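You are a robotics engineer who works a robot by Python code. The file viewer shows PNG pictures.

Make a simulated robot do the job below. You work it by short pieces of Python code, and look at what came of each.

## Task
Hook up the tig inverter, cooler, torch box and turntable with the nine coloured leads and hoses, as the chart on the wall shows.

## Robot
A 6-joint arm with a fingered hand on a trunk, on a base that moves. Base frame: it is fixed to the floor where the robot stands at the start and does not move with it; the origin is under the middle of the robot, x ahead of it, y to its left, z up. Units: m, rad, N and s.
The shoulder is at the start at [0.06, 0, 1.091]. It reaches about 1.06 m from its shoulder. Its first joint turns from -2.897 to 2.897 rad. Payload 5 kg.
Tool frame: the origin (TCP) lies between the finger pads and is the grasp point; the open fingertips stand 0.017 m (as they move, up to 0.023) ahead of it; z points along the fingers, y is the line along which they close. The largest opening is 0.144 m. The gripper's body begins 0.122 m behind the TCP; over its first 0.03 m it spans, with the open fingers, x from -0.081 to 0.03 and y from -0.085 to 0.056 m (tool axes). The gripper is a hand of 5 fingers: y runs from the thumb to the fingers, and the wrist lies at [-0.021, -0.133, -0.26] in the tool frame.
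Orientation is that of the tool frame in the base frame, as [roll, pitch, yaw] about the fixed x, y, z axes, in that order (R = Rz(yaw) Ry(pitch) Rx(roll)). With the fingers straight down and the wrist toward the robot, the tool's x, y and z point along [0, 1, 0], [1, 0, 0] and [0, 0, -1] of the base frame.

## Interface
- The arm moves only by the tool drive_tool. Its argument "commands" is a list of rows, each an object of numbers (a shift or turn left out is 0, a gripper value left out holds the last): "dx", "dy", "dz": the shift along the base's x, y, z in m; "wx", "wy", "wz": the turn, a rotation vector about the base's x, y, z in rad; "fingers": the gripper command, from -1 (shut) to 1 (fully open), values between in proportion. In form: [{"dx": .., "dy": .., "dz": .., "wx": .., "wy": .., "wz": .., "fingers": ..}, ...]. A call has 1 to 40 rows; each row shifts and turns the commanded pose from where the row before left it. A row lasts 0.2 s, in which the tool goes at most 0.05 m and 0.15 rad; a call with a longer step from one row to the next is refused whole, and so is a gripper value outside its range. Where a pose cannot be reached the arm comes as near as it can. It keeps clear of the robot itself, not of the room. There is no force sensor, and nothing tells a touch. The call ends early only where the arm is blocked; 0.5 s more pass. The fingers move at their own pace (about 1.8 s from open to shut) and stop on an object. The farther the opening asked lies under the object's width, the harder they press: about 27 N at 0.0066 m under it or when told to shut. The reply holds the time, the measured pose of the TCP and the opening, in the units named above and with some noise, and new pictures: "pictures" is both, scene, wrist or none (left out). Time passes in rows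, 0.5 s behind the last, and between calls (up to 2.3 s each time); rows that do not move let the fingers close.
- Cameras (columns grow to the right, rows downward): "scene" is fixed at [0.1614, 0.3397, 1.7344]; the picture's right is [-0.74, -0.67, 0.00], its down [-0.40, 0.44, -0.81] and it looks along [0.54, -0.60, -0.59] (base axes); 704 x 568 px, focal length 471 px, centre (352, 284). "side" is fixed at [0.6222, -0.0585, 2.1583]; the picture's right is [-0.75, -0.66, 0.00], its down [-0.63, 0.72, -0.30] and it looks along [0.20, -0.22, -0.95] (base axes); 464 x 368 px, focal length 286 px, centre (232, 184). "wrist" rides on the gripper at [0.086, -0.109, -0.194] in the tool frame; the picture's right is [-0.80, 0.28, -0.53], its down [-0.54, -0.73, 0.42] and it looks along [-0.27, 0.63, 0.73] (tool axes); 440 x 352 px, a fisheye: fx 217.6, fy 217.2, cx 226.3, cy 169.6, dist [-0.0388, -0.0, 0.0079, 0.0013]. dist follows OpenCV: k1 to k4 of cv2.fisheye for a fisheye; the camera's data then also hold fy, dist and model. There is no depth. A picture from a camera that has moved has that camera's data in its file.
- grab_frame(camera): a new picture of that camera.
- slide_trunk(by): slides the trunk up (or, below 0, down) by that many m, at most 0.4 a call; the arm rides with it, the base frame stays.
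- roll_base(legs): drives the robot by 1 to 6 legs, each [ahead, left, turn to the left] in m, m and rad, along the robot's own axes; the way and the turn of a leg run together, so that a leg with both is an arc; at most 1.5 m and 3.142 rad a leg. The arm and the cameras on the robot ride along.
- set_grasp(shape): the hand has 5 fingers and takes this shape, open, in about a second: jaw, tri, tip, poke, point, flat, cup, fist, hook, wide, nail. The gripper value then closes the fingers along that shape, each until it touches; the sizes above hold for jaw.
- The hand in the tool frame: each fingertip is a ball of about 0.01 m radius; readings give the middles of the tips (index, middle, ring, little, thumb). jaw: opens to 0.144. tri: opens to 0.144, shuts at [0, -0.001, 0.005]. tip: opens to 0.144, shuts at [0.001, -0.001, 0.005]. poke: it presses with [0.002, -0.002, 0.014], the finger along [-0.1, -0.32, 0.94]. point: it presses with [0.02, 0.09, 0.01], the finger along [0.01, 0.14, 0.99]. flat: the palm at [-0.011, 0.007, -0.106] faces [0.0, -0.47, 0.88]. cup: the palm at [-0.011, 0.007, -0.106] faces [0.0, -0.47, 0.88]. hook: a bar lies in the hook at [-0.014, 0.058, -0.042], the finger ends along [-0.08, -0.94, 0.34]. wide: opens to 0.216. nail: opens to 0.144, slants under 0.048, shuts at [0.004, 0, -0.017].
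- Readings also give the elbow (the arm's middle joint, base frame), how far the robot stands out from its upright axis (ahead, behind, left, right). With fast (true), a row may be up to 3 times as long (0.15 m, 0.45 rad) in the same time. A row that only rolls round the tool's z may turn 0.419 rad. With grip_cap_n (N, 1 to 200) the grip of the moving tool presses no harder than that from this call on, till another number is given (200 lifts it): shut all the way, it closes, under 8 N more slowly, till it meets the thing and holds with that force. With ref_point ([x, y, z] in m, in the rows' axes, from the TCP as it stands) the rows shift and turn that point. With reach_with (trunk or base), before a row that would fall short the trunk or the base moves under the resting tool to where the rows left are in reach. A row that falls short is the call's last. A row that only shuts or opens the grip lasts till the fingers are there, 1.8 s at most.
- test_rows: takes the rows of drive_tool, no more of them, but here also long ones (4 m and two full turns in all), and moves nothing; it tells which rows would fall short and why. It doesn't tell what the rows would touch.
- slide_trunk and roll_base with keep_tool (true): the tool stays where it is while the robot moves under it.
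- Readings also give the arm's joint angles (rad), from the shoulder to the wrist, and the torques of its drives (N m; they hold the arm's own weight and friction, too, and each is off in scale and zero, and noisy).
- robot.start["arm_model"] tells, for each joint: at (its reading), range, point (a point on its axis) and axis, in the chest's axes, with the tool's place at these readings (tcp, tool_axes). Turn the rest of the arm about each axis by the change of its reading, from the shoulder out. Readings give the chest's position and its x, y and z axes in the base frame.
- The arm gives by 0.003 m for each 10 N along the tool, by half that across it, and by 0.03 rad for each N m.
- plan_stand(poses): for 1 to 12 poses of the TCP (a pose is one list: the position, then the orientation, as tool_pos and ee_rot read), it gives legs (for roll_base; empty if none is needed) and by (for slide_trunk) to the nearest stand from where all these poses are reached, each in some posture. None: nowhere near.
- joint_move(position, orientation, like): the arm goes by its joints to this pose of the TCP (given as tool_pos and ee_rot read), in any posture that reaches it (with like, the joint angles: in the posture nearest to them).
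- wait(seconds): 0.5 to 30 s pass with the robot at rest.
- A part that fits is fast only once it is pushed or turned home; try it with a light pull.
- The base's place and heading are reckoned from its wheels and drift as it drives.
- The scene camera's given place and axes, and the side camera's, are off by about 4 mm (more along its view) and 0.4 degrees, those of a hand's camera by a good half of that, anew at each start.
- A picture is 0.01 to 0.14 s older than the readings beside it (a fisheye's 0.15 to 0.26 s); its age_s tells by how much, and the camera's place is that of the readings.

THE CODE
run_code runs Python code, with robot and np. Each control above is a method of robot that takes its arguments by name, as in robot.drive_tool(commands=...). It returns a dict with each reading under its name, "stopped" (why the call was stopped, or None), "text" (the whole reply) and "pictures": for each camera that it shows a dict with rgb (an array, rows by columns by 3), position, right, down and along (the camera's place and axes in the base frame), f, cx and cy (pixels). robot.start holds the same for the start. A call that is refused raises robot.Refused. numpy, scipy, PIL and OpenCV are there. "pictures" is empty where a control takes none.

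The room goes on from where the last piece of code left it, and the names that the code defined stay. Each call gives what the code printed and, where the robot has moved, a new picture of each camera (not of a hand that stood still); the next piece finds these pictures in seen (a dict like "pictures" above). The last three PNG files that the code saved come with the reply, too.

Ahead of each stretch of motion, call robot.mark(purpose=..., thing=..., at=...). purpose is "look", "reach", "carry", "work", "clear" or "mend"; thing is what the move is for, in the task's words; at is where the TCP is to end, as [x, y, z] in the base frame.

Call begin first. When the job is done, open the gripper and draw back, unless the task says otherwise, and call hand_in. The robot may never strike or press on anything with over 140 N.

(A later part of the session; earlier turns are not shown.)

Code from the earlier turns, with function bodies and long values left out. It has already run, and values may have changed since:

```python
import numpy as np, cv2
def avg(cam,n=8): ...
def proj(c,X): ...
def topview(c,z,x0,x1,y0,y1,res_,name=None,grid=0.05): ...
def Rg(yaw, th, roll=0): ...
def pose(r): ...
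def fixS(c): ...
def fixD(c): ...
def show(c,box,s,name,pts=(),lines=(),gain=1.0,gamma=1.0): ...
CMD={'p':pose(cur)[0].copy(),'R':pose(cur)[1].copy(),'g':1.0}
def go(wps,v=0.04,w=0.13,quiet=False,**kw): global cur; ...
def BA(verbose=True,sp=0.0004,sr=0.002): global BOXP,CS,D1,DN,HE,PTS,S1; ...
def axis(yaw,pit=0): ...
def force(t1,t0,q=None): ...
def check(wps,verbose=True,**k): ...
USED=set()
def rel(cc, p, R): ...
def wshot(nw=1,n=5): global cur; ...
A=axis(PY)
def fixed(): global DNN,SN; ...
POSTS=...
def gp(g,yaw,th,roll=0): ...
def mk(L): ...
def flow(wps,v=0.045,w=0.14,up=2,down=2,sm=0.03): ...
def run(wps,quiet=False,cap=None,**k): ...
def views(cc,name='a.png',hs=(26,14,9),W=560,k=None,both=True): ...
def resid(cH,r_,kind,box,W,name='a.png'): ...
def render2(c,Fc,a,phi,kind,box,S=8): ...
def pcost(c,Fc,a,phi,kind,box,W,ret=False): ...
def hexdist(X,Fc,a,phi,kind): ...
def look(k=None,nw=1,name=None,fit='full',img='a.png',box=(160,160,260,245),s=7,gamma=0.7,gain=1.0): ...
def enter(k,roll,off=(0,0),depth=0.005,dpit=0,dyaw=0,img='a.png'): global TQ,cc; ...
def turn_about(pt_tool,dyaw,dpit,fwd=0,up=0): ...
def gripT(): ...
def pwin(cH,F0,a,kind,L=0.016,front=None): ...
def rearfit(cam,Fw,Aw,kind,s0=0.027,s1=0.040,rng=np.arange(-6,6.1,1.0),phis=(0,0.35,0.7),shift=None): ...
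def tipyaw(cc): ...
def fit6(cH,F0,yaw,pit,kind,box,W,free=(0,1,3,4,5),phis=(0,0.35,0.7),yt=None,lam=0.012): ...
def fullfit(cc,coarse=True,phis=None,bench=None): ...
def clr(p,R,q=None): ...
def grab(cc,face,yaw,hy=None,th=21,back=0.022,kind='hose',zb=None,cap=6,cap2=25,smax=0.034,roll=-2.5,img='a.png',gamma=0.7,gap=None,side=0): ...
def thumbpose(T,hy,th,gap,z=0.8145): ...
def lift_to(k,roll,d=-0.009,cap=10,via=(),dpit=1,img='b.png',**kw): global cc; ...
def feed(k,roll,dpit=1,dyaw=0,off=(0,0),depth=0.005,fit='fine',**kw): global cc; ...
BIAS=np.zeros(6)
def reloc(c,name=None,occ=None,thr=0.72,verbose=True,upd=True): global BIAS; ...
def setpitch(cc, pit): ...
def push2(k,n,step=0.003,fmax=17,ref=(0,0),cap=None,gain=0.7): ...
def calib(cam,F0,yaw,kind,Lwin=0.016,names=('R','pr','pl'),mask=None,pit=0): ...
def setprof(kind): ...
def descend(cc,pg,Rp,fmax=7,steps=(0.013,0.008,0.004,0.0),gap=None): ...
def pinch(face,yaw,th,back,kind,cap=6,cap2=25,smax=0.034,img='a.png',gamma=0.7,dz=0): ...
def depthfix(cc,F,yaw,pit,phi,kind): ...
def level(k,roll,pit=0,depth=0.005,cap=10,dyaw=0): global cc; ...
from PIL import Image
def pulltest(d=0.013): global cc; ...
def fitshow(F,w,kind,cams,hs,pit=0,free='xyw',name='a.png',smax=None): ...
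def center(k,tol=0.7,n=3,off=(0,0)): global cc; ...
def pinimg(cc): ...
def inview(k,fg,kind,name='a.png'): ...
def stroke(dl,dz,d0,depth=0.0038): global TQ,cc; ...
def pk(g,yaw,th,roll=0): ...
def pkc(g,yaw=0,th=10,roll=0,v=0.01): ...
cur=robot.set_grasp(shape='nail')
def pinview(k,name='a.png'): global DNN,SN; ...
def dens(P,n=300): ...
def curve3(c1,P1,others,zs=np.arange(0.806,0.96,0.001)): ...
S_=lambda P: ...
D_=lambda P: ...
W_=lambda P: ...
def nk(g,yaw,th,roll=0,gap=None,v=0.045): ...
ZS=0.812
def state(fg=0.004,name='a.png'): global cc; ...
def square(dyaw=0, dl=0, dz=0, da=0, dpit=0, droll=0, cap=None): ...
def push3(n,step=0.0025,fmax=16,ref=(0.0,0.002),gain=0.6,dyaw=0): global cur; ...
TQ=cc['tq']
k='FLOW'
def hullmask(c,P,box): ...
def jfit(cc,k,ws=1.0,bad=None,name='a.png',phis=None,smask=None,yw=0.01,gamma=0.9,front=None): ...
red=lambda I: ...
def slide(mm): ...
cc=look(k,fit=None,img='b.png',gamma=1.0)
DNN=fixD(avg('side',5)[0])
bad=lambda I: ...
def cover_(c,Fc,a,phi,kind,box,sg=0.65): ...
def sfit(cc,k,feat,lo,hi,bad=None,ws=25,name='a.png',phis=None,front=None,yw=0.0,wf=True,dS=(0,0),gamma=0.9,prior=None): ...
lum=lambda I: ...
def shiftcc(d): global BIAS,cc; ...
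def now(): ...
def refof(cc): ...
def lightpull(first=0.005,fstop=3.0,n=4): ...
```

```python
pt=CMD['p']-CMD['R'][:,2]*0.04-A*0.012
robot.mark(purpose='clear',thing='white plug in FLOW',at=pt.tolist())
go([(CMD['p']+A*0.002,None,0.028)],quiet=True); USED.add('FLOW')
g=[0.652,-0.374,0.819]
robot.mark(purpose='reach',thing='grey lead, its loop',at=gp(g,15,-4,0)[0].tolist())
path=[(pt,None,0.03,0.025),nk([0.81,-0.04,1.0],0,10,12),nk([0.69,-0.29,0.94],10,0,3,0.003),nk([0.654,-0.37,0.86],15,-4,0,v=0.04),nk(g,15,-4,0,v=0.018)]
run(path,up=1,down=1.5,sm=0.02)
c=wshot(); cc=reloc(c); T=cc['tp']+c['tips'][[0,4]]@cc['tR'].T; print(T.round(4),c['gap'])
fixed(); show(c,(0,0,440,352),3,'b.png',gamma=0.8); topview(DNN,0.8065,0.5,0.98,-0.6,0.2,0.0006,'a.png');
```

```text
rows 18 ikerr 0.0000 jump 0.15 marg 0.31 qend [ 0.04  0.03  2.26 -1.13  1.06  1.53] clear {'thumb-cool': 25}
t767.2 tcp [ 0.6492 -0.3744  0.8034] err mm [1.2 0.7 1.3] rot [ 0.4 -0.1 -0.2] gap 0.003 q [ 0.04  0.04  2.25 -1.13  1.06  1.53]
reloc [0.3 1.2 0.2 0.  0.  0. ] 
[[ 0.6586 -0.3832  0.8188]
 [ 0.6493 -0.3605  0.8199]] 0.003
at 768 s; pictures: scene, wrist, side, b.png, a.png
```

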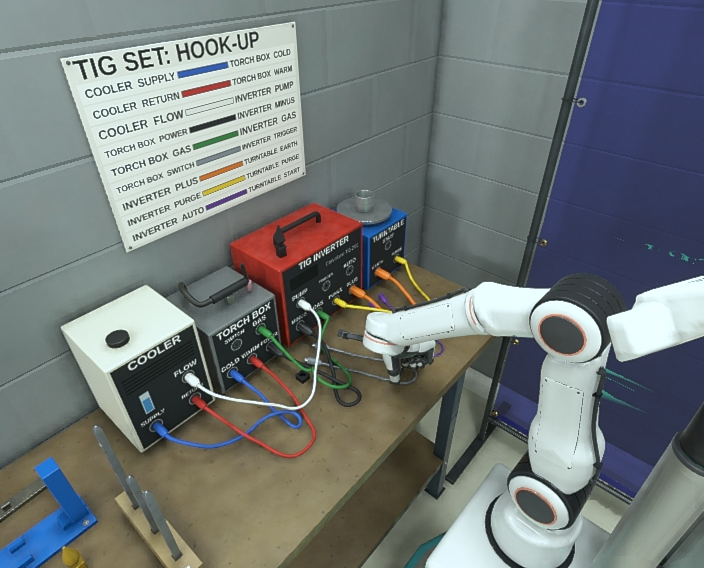

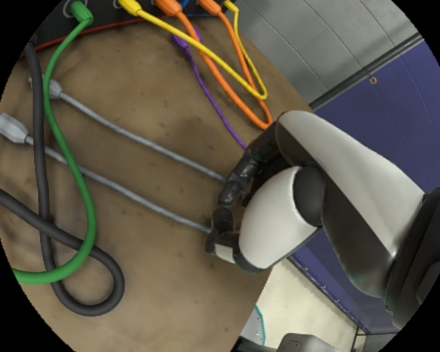

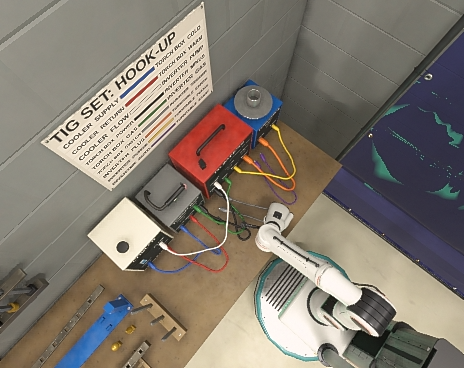

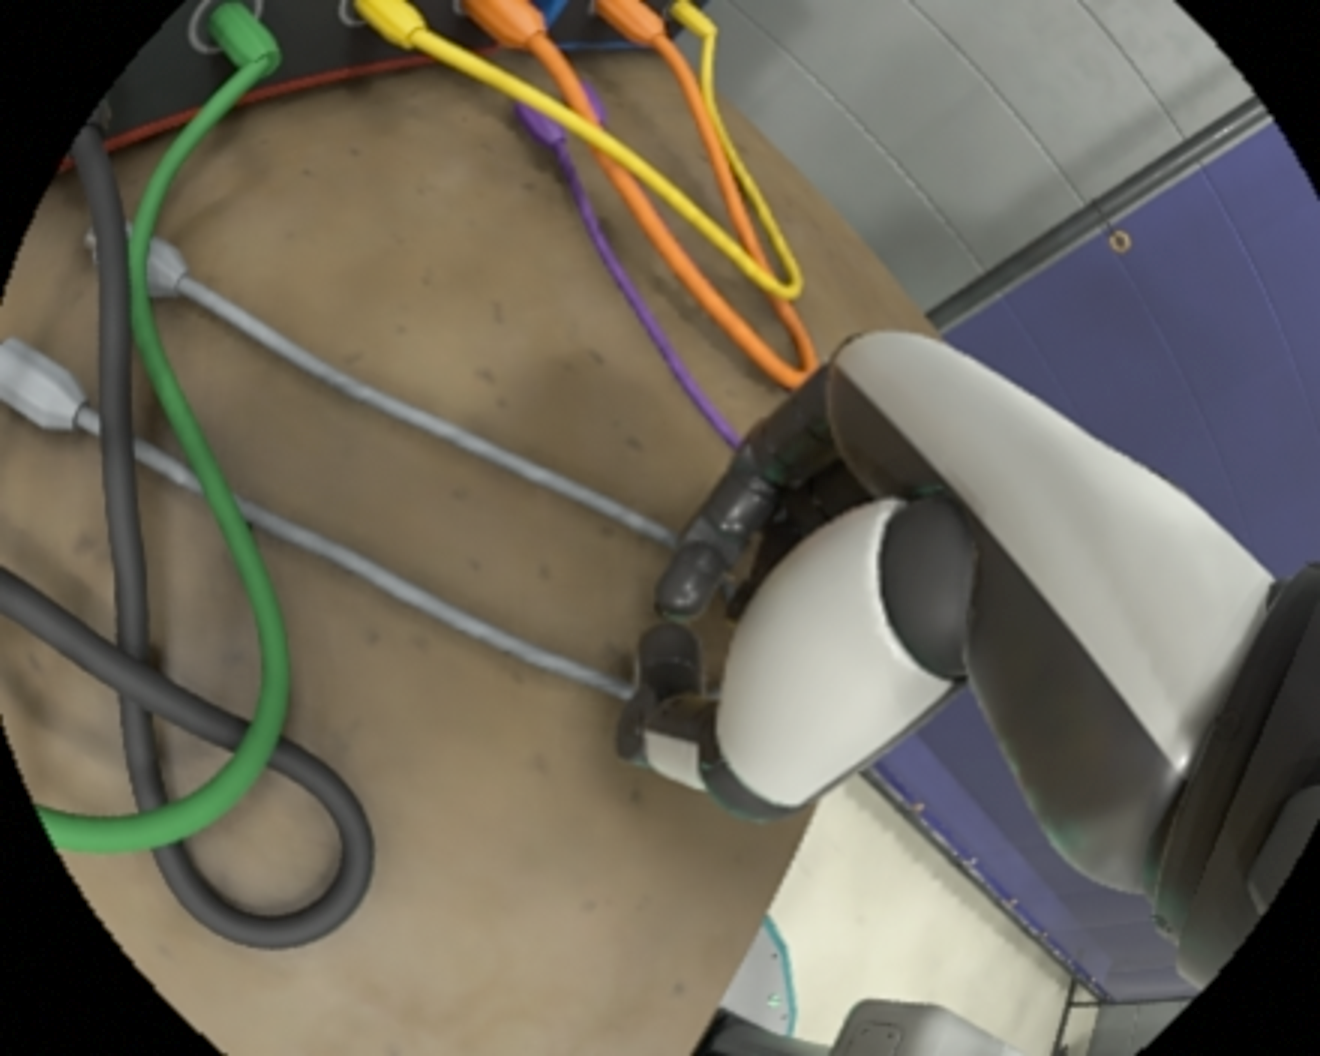

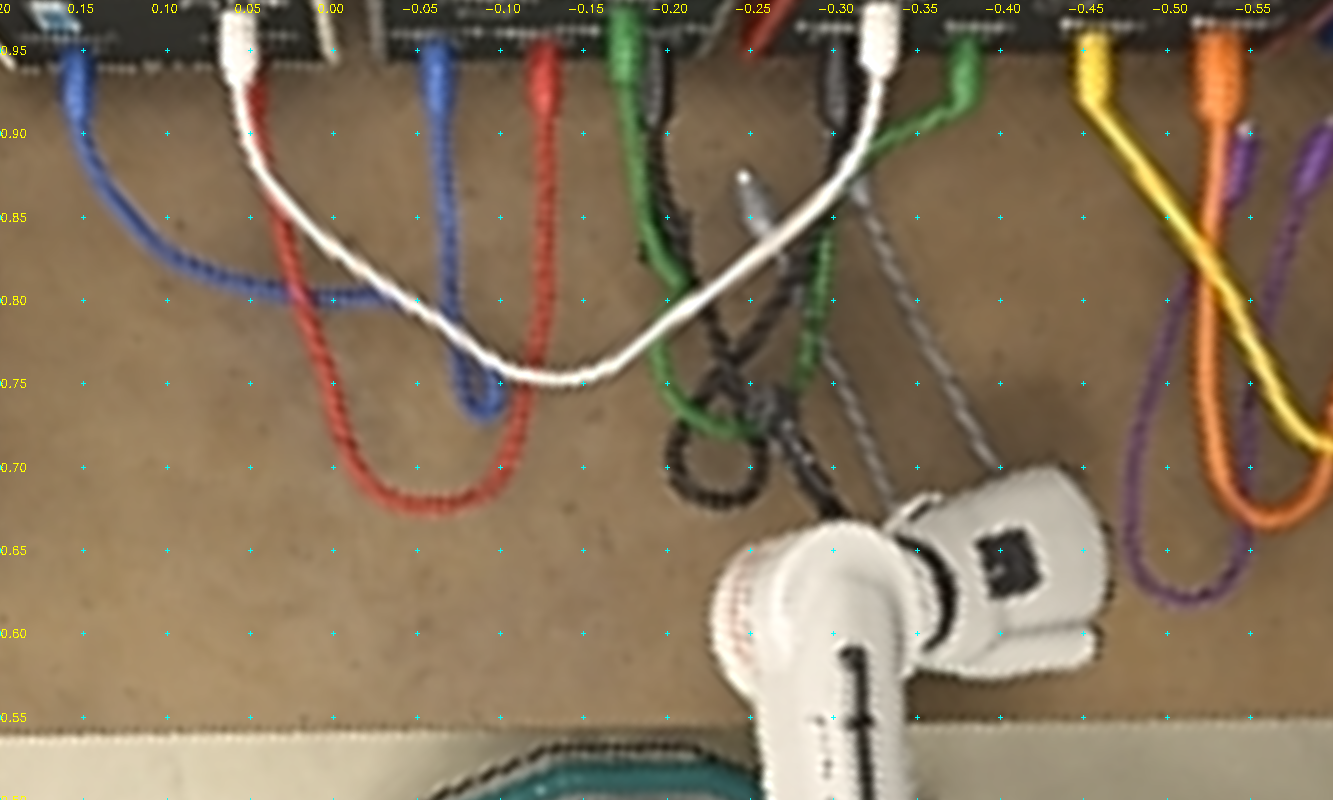

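```python
robot.mark(purpose='work',thing='grey lead, drawn out from under the black and green leads',at=gp([0.523,-0.483,0.811],22,-13,0)[0].tolist())
path=[nk([0.646,-0.377,0.8132],15,-4,0,v=0.005),nk([0.61,-0.405,0.8131],17,-7,0,v=0.016),nk([0.541,-0.467,0.8131],21,-12,0,v=0.017),nk([0.523,-0.483,0.8115],22,-13,0,v=0.015)]
run(path,up=0.5,down=1,sm=0.004)
c=wshot(); cc=reloc(c); T=cc['tp']+c['tips'][[0,4]]@cc['tR'].T; print(T.round(4))
fixed(); b=topview(DNN,0.8065,0.45,0.98,-0.7,-0.1,0.0005,'a.png'); show(c,(0,0,440,352),3,'b.png',gamma=0.8);
```

```text
rows 13 ikerr 0.0000 jump 0.04 marg 0.05 qend [ 0.39 -0.18  2.51 -1.21  0.85  1.24] clear {}
t771.2 tcp [ 0.5172 -0.4847  0.7967] err mm [0.5 0.8 1.3] rot [ 0.2 -0.2 -0.4] gap 0.0038 q [ 0.39 -0.18  2.51 -1.2   0.86  1.24]
reloc [0.3 1.2 0.2 0.  0.  0. ] 
[[ 0.5302 -0.4905  0.8111]
 [ 0.5198 -0.4681  0.8129]]
at 772 s; pictures: scene, wrist, side, a.png, b.png
```

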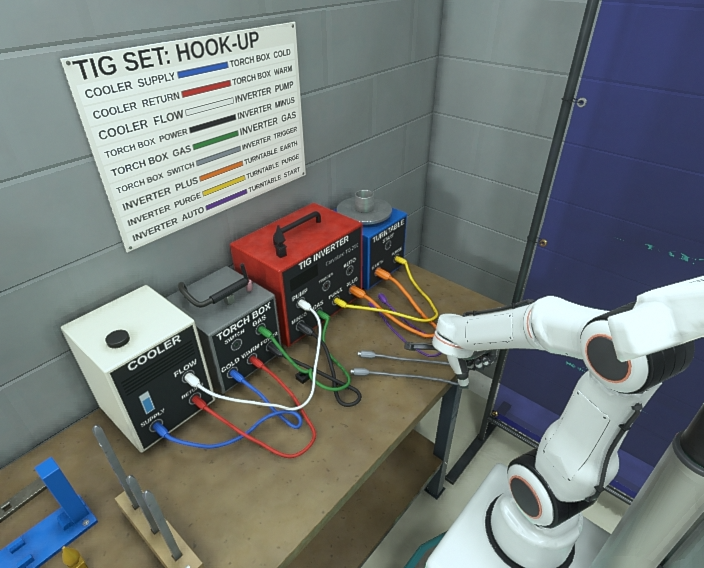

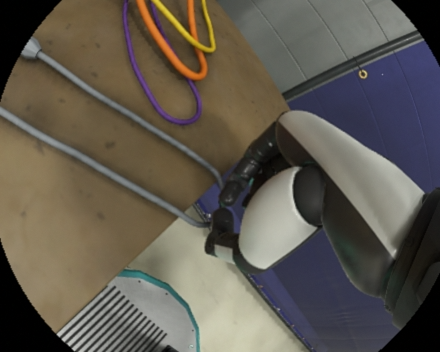

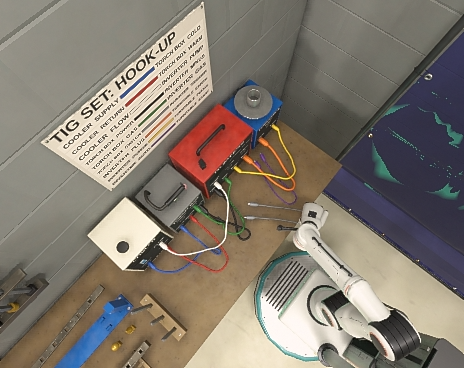

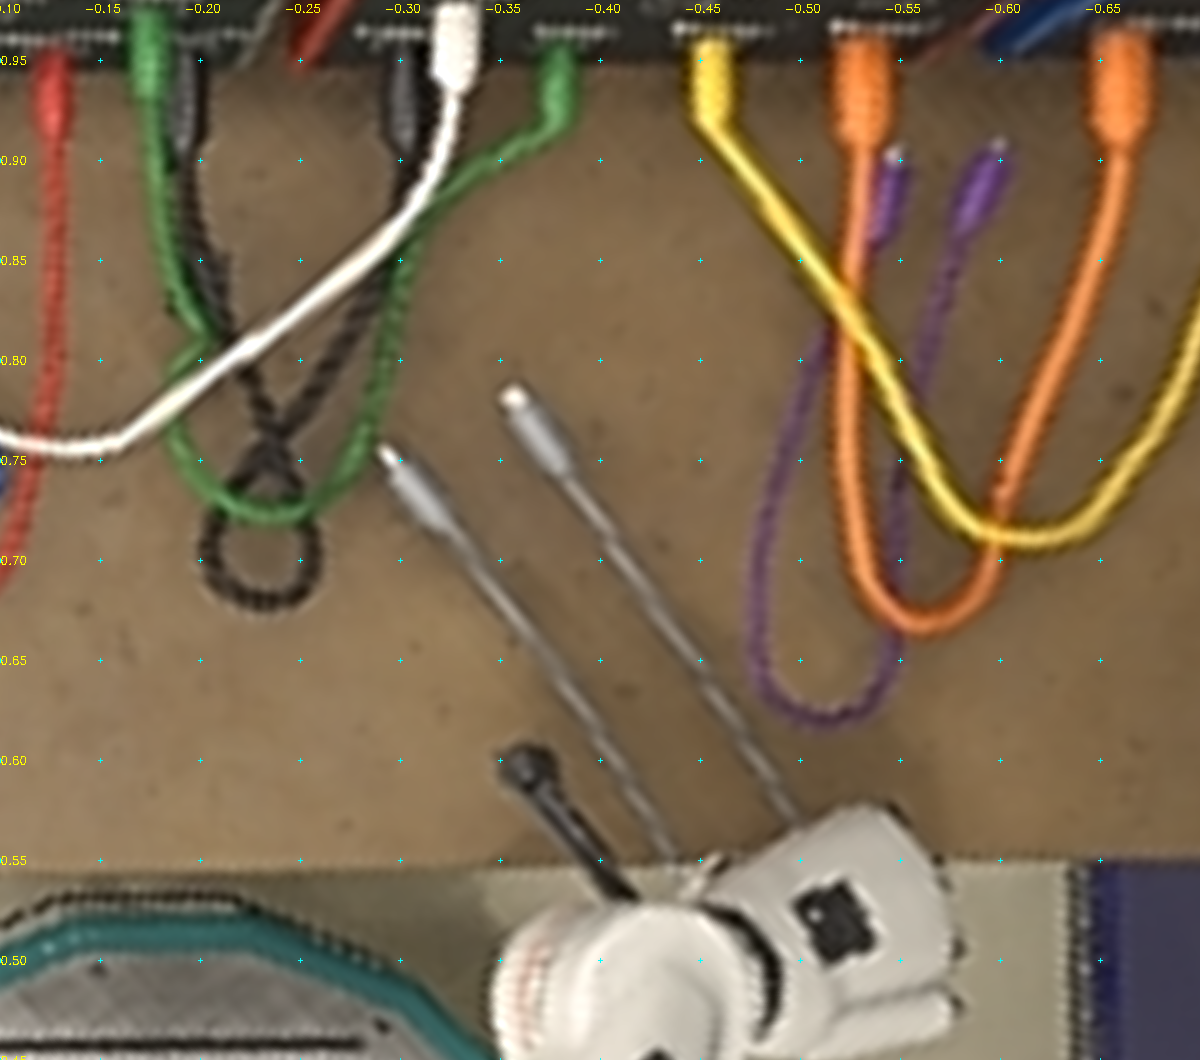

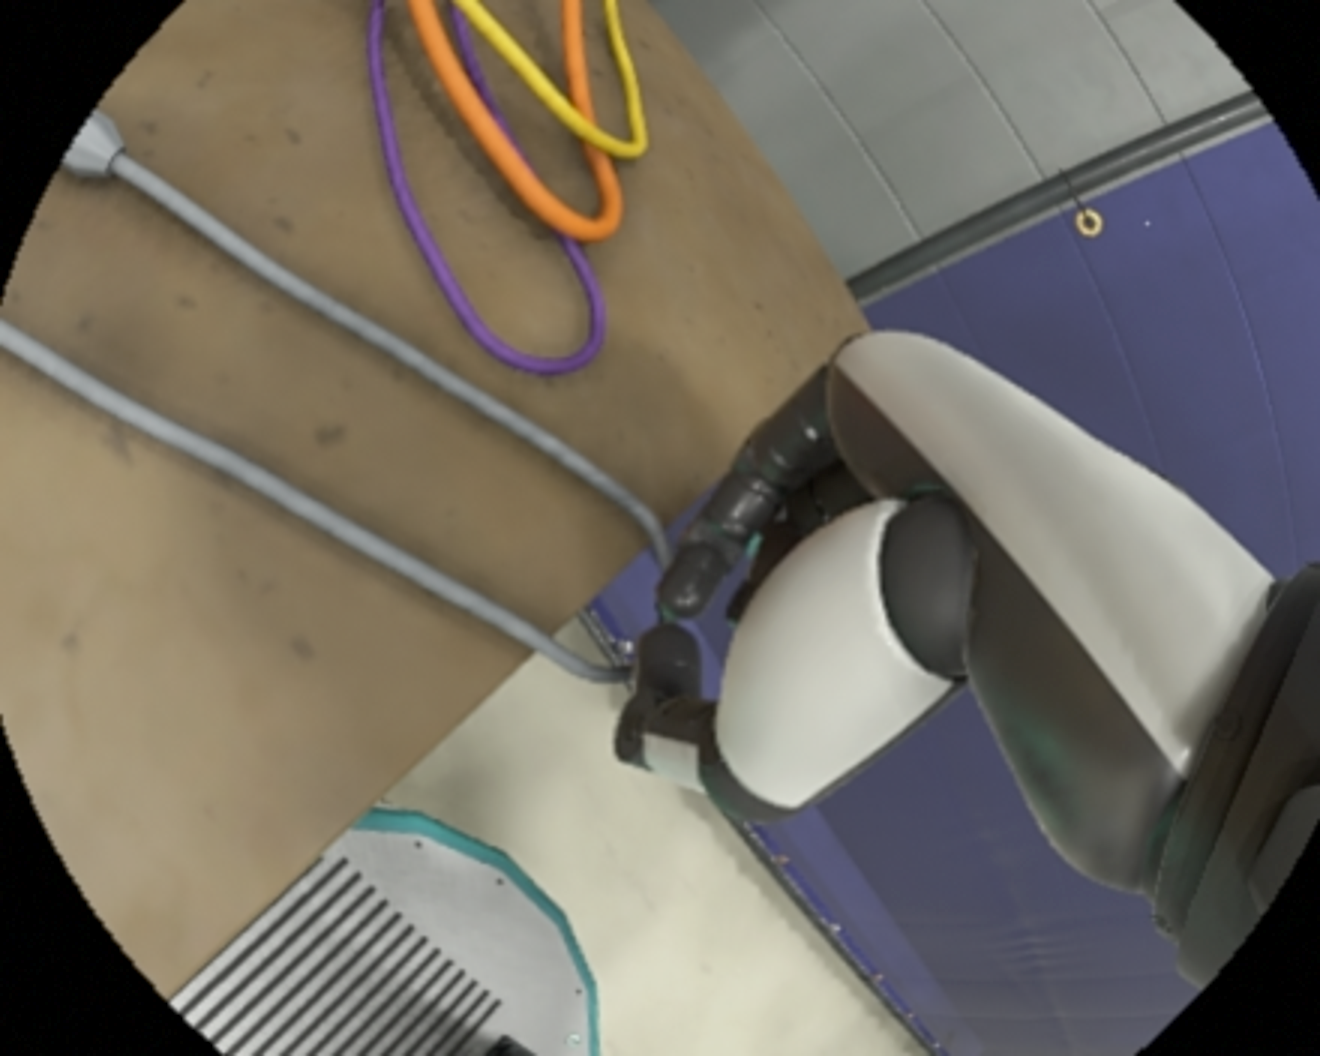

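```python
SN=fixS(avg('scene',10)[0]); DNN=fixD(avg('side',10)[0])
fG1=fitshow([0.776,-0.36,ZS],34,'signal',(SN,DNN),(16,12),name='b.png'); fG2=fitshow([0.748,-0.297,ZS],37,'signal',(SN,DNN),(16,12),name='c.png')
ims=[show(SN,(180,280,360,460),5,None,gamma=0.8),show(DNN,(145,170,265,290),7.5,None,gamma=0.9)]
Image.fromarray(np.hstack(ims)).save('a.png')
```

```text
(array([ 0.7765, -0.3601,  0.812 ]), np.float64(35.38306156771144), 0.0, np.float64(6.005243936094267))
(array([ 0.7471, -0.2986,  0.812 ]), np.float64(40.276444695885324), 0.0, np.float64(6.092308027955292))
at 772 s; pictures: b.png, c.png, a.png
```

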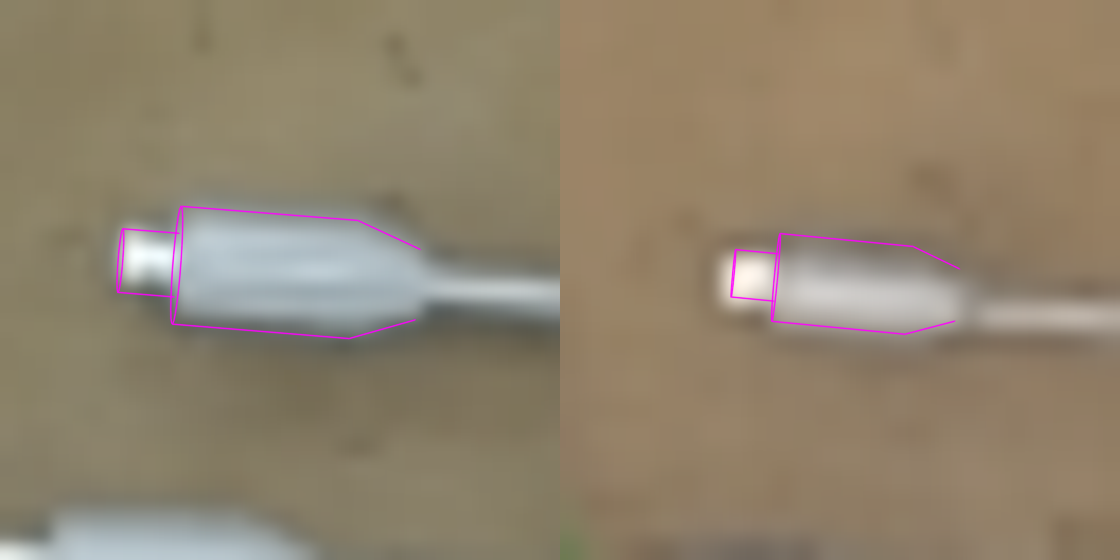

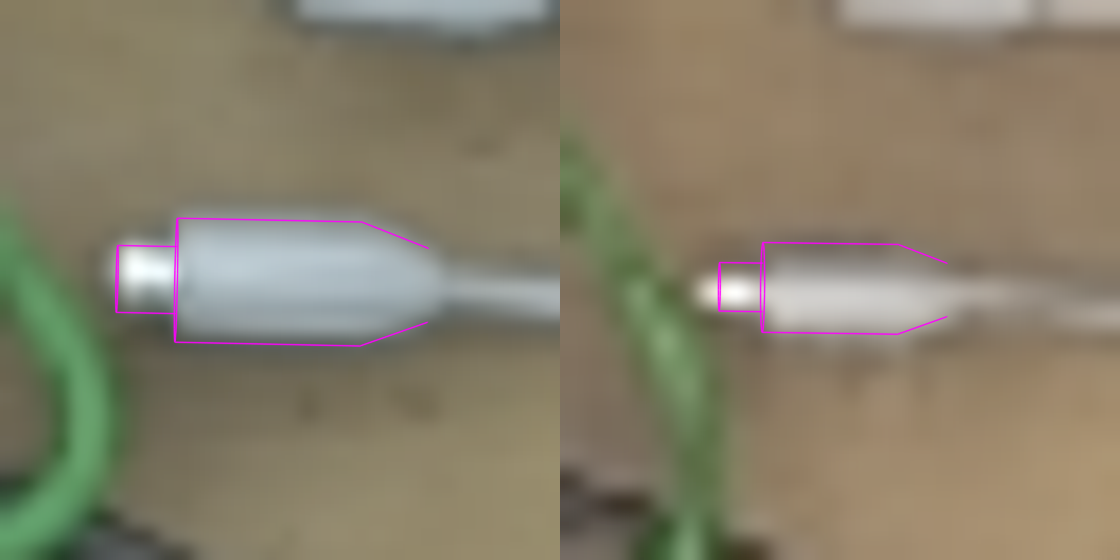

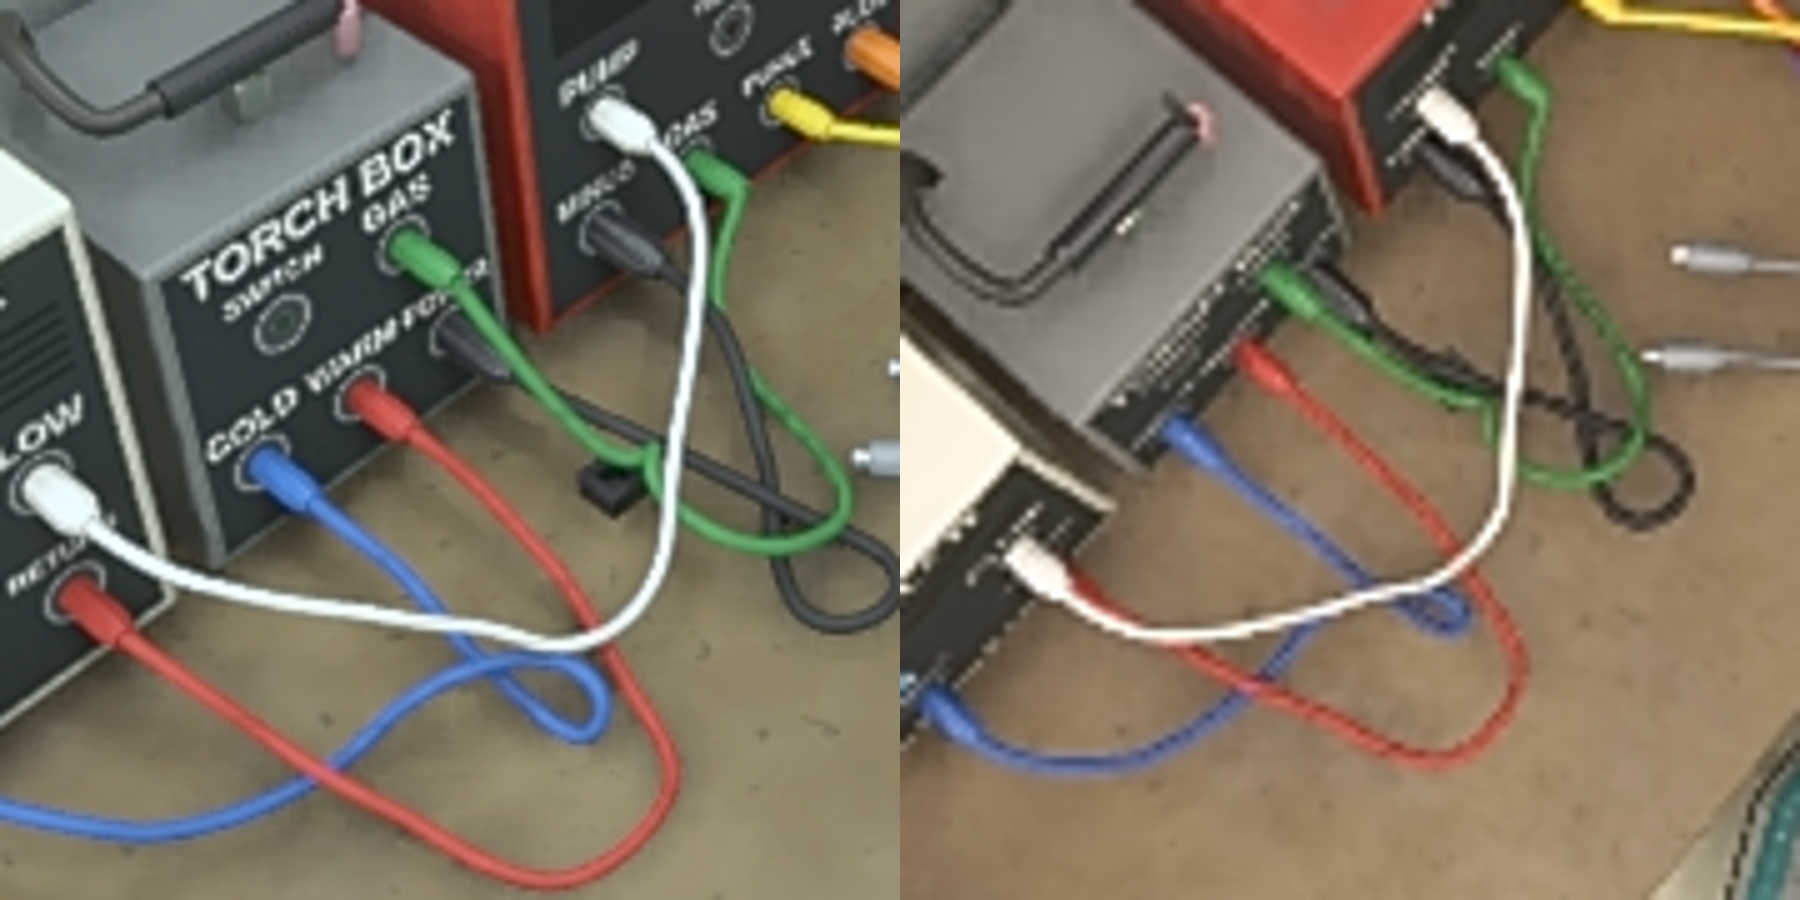

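```python
S_=lambda P:np.array(P)/5+[180,280]; D_=lambda P:(np.array(P)-[900,0])/7.5+[145,170]
WH=curve3(SN,S_([(95,530),(160,570),(260,600),(360,615),(460,625),(550,645),(620,625),(660,565),(675,450),(692,330),(697,230),(680,170),(650,140)]),[(DNN,D_([(1065,590),(1110,622),(1170,636),(1250,628),(1340,603),(1430,582),(1480,550),(1505,500),(1515,400),(1522,290),(1515,210),(1495,165),(1470,135)]))])
BL=curve3(SN,S_([(310,500),(370,545),(420,595),(490,665),(540,720),(580,738)]),[(DNN,D_([(1215,462),(1280,512),(1340,565),(1400,605),(1440,632),(1462,625)]))])
BL2=curve3(SN,S_([(605,700),(580,668),(530,658),(470,672),(400,710),(330,770)]),[(DNN,D_([(1462,610),(1440,597),(1390,595),(1330,610),(1290,645),(1250,688)]))])
RD=curve3(SN,S_([(410,428),(470,478),(530,545),(580,610),(630,690),(672,770)]),[(DNN,D_([(1285,385),(1350,440),(1420,510),(1470,570),(1510,630),(1522,670)]))])
GR=curve3(SN,S_([(455,280),(500,345),(545,400),(590,445),(630,460)]),[(DNN,D_([(1315,312),(1370,350),(1420,385),(1465,403),(1490,405)]))])
def finial_lines(X,hd,col=(255,0,255)):
    a=axis(hd); b=axis(hd+90); X=np.array(X); sq=lambda h,z:[X+h*(i*a+j*b)+[0,0,z] for i,j in ((1,1),(1,-1),(-1,-1),(-1,1),(1,1))]
    Ls=[(sq(0.01,0),col),(sq(0.012,0.028),col),(sq(0.012,0.056),col)]+[([p,q],col) for p,q in zip(sq(0.01,0),sq(0.01,0.025))]+[([p,X+[0,0,0.09]],col) for p in sq(0.012,0.056)]
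    return Ls
XF=np.array([0.993,-0.294,1.072]); ims=[]
for cam,h in ((SN,26),(DNN,16)):
    u=proj(cam,XF+[0,0,0.04]); ims.append(show(cam,(u[0]-h,u[1]-h,u[0]+h,u[1]+h),700/(2*h)+0.05,None,lines=finial_lines(XF,-10),gamma=0.7)[:700,:700])
Image.fromarray(np.hstack(ims)).save('a.png')
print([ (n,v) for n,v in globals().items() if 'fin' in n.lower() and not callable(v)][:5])
```

```text
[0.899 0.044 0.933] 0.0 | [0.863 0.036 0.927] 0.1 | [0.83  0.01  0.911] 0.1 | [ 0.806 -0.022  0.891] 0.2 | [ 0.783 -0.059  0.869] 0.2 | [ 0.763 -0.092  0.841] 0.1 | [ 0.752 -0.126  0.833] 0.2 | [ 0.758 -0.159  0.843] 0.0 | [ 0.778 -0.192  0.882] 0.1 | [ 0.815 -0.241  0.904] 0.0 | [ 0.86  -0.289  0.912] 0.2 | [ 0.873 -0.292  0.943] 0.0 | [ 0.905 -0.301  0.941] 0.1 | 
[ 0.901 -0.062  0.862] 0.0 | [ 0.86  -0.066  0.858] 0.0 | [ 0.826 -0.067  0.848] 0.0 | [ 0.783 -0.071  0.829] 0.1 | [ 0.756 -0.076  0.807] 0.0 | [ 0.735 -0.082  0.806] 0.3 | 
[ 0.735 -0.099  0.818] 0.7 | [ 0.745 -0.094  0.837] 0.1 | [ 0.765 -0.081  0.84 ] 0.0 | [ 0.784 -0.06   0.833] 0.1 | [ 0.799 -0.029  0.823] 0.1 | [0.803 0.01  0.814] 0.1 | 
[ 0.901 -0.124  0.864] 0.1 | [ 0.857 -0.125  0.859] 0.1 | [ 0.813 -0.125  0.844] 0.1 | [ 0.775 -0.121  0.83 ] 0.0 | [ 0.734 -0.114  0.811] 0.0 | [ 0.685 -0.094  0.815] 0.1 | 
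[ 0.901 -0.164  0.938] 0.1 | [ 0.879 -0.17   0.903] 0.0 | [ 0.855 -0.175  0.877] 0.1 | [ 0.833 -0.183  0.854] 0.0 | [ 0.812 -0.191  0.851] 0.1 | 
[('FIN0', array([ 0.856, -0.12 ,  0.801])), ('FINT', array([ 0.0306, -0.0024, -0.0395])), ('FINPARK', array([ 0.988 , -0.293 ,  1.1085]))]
at 772 s; pictures: a.png
```

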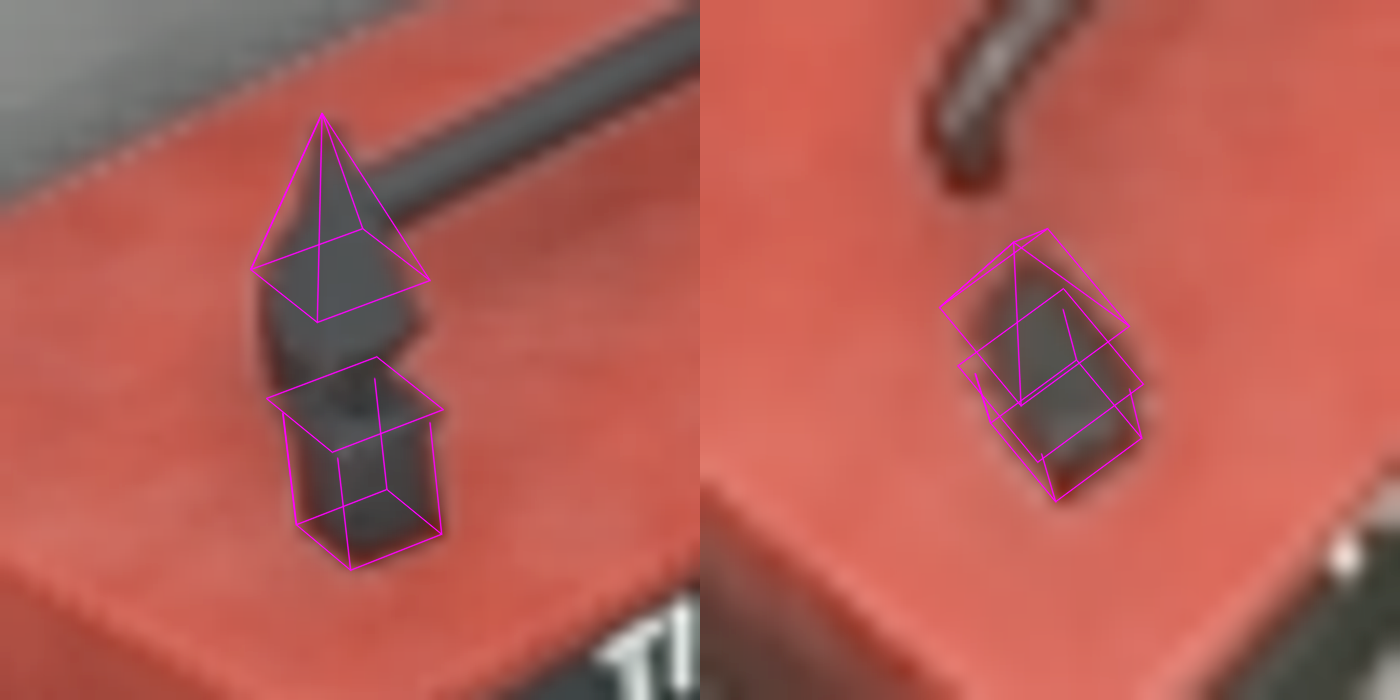

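```python
BT=np.array([0,0,0.005]); FP=POSTS.pop('finial')
def tk(g,yaw,th,roll=0,gap=None,v=0.045):
    R=Rg(yaw,th,roll); return (np.array(g)-R@BT,R,gap,v)
NECK=np.array([0.993,-0.294,1.107]); a=axis(-10)
PLACE=np.array([0.85,-0.097,0.8385]); q0=np.array(cur['joint angles'])
print(clr(*tk(NECK,-10,31)[:2]),clr(*tk(PLACE,-28,31)[:2]))
robot.mark(purpose='reach',thing='finial parked on the inverter',at=tk(NECK,-10,31)[0].tolist())
path=[nk([0.528,-0.479,0.835],22,-12,0,v=0.02),nk([0.60,-0.44,0.93],15,0,0,0.02),nk([0.76,-0.33,1.12],0,22,0,0.05),tk(NECK-a*0.062+[0,0,0.04],-10,31,0,0.06)]
run(path,up=1,down=2,sm=0.02)
cur=robot.set_grasp(shape='tip'); CMD['g']=1.0
c=wshot(); cc=reloc(c); print(np.array(cur['fingertips']))
u=proj(cc,XF+[0,0,0.04]); show(cc,(u[0]-70,u[1]-70,u[0]+70,u[1]+70),6,'a.png',lines=finial_lines(XF,-10),gamma=0.7);
```

```text
(array([-0.1497,  0.6755,  0.    ,  0.6939, -1.362 ,  1.8399,  1.4458]), np.float64(7.014637435308206e-14), 'thumb-torchcap', 79) (array([-0.5333,  0.6921,  0.    ,  1.33  , -1.3223,  1.8767,  2.3702]), np.float64(1.0627696218935407e-12), 'cam-cool', 43)
rows 16 ikerr 0.0000 jump 0.19 marg 0.06 qend [-0.18  0.46  0.93 -1.37  1.85  1.48] clear {}
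t776.0 tcp [ 0.9312 -0.2837  1.1525] err mm [ 1.8 -0.9  1.2] rot [ 0.4 -0.1 -0.1] gap 0.0617 q [-0.18  0.46  0.92 -1.37  1.86  1.47]
reloc [0.3 1.2 0.2 0.  0.  0. ] 
[[-0.0003  0.0786  0.0052]
 [-0.0123 -0.0051 -0.0674]
 [-0.0354 -0.0103 -0.0782]
 [-0.0513 -0.0111 -0.0872]
 [ 0.0004 -0.0835  0.003 ]]
at 779 s; pictures: scene, wrist, side, a.png
```

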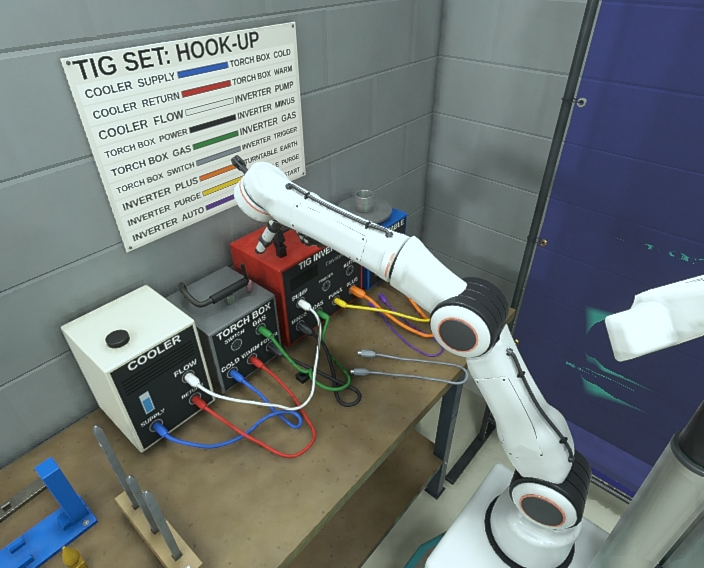

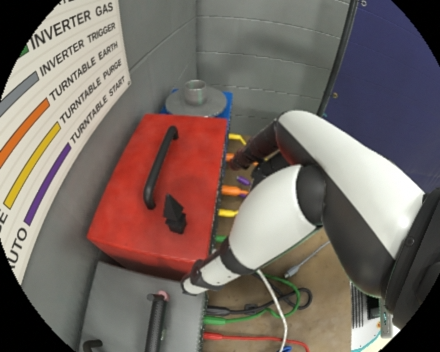

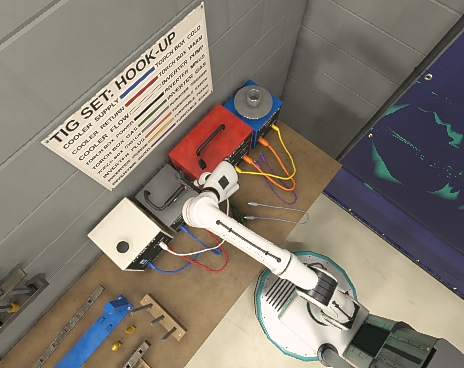

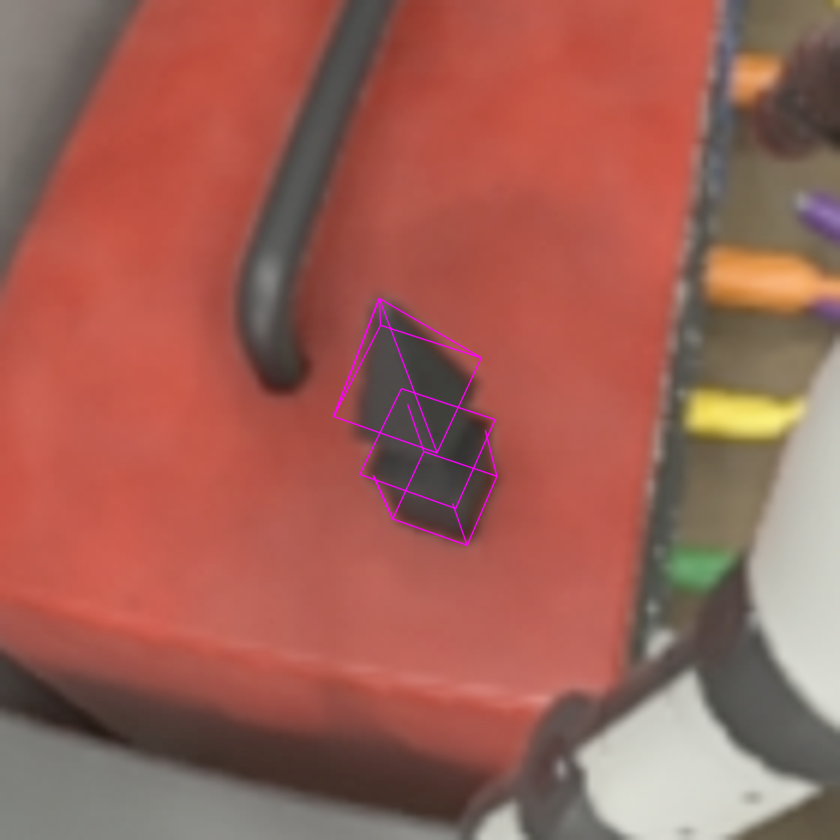

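```python
BT=np.array([0.0005,-0.0015,0.0045])
pg,Rp=tk(NECK,-10,31)[:2]; pm=tk(NECK-a*0.025+[0,0,0.012],-10,31)[0]
path=[rel(cc,pm,Rp)+(0.06,0.012),rel(cc,pg,Rp)+(0.036,0.008)]; assert check(path); go(path)
c=wshot(); cc=reloc(c); T=cc['tp']+c['tips'][[0,4]]@cc['tR'].T; d=T-NECK; print(c['gap'],(d@a*1e3).round(1),(d@axis(80)*1e3).round(1),(d[:,2]*1e3).round(1))
u=proj(cc,XF+[0,0,0.04]); show(cc,(u[0]-70,u[1]-70,u[0]+70,u[1]+70),6,'a.png',lines=finial_lines(XF,-10),gamma=0.7);
```

```text
rows 8 ikerr 0.0000 jump 0.04 marg 0.70 qend [-0.15  0.66  0.73 -1.36  1.82  1.47] clear {}
t782.8 tcp [ 0.9899 -0.2926  1.1095] err mm [1.7 2.8 0.4] rot [ 0.3 -0.1 -0.1] gap 0.0401 q [-0.15  0.67  0.71 -1.36  1.83  1.46]
reloc [0.3 1.2 0.2 0.  0.  0. ] 
0.0333 [ 0.1 -0.9] [-26.4  31.1] [-2.1 -0.2]
at 783 s; pictures: scene, wrist, side, a.png
```

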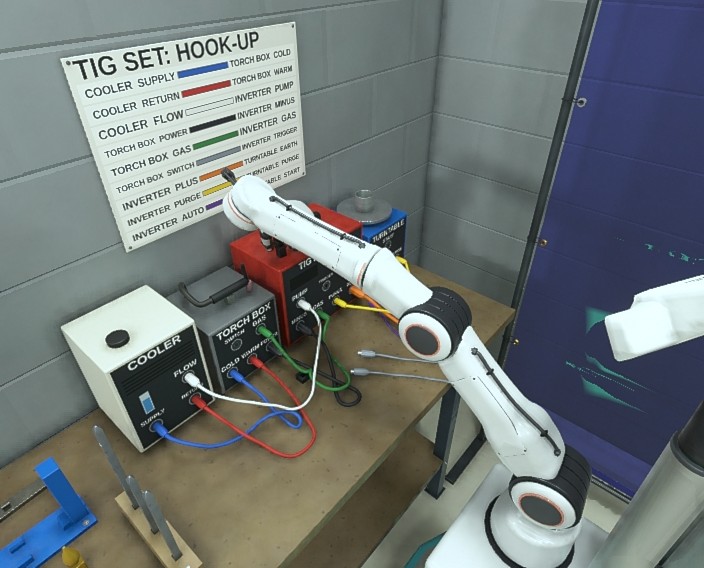

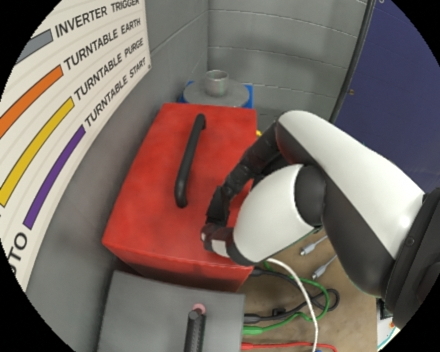

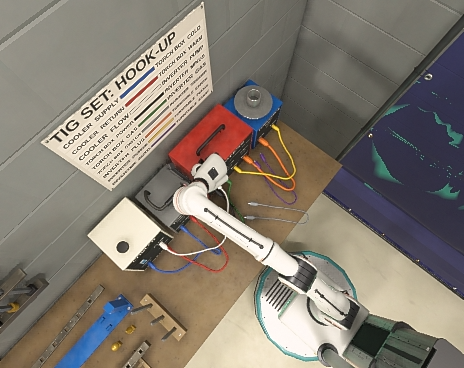

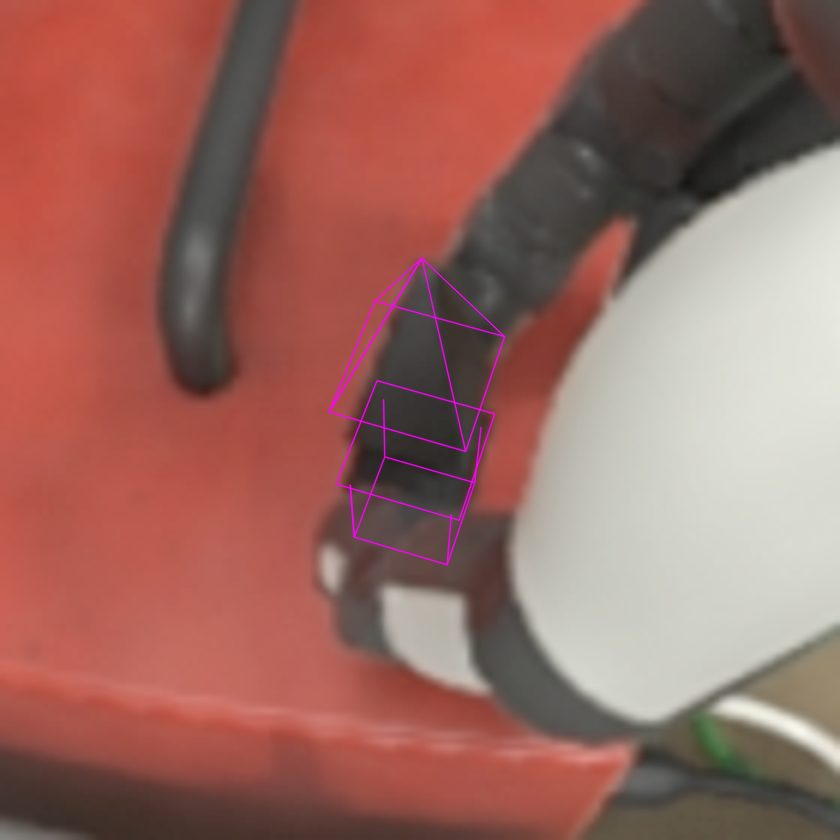

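```python
go([(CMD['p']-axis(80)*0.0018+[0,0,0.001],None,0.026)],quiet=True)
go([(None,None,-1)],grip_cap_n=5,quiet=True); g1=cur['finger_gap']
go([(None,None,-1)],grip_cap_n=12,quiet=True)
c=wshot(); cc=reloc(c); T=cc['tp']+c['tips'][[0,4]]@cc['tR'].T; d=T-NECK; print(g1,c['gap'],(d@a*1e3).round(1),(d@axis(80)*1e3).round(1),(d[:,2]*1e3).round(1))
fixed(); ims=[]
for cam,h in ((cc,60),(SN,26),(DNN,16)):
    u=proj(cam,XF+[0,0,0.04]); ims.append(show(cam,(u[0]-h,u[1]-h,u[0]+h,u[1]+h),600/(2*h)+0.05,None,lines=finial_lines(XF,-10),gamma=0.7)[:600,:600])
Image.fromarray(np.hstack(ims)).save('a.png')
```

```text
reloc [0.3 1.2 0.2 0.  0.  0. ] 
0.0101 0.0079 [ 1.7 -0.1] [-14.4  18. ] [0.4 0.1]
at 786 s; pictures: scene, wrist, side, a.png
```

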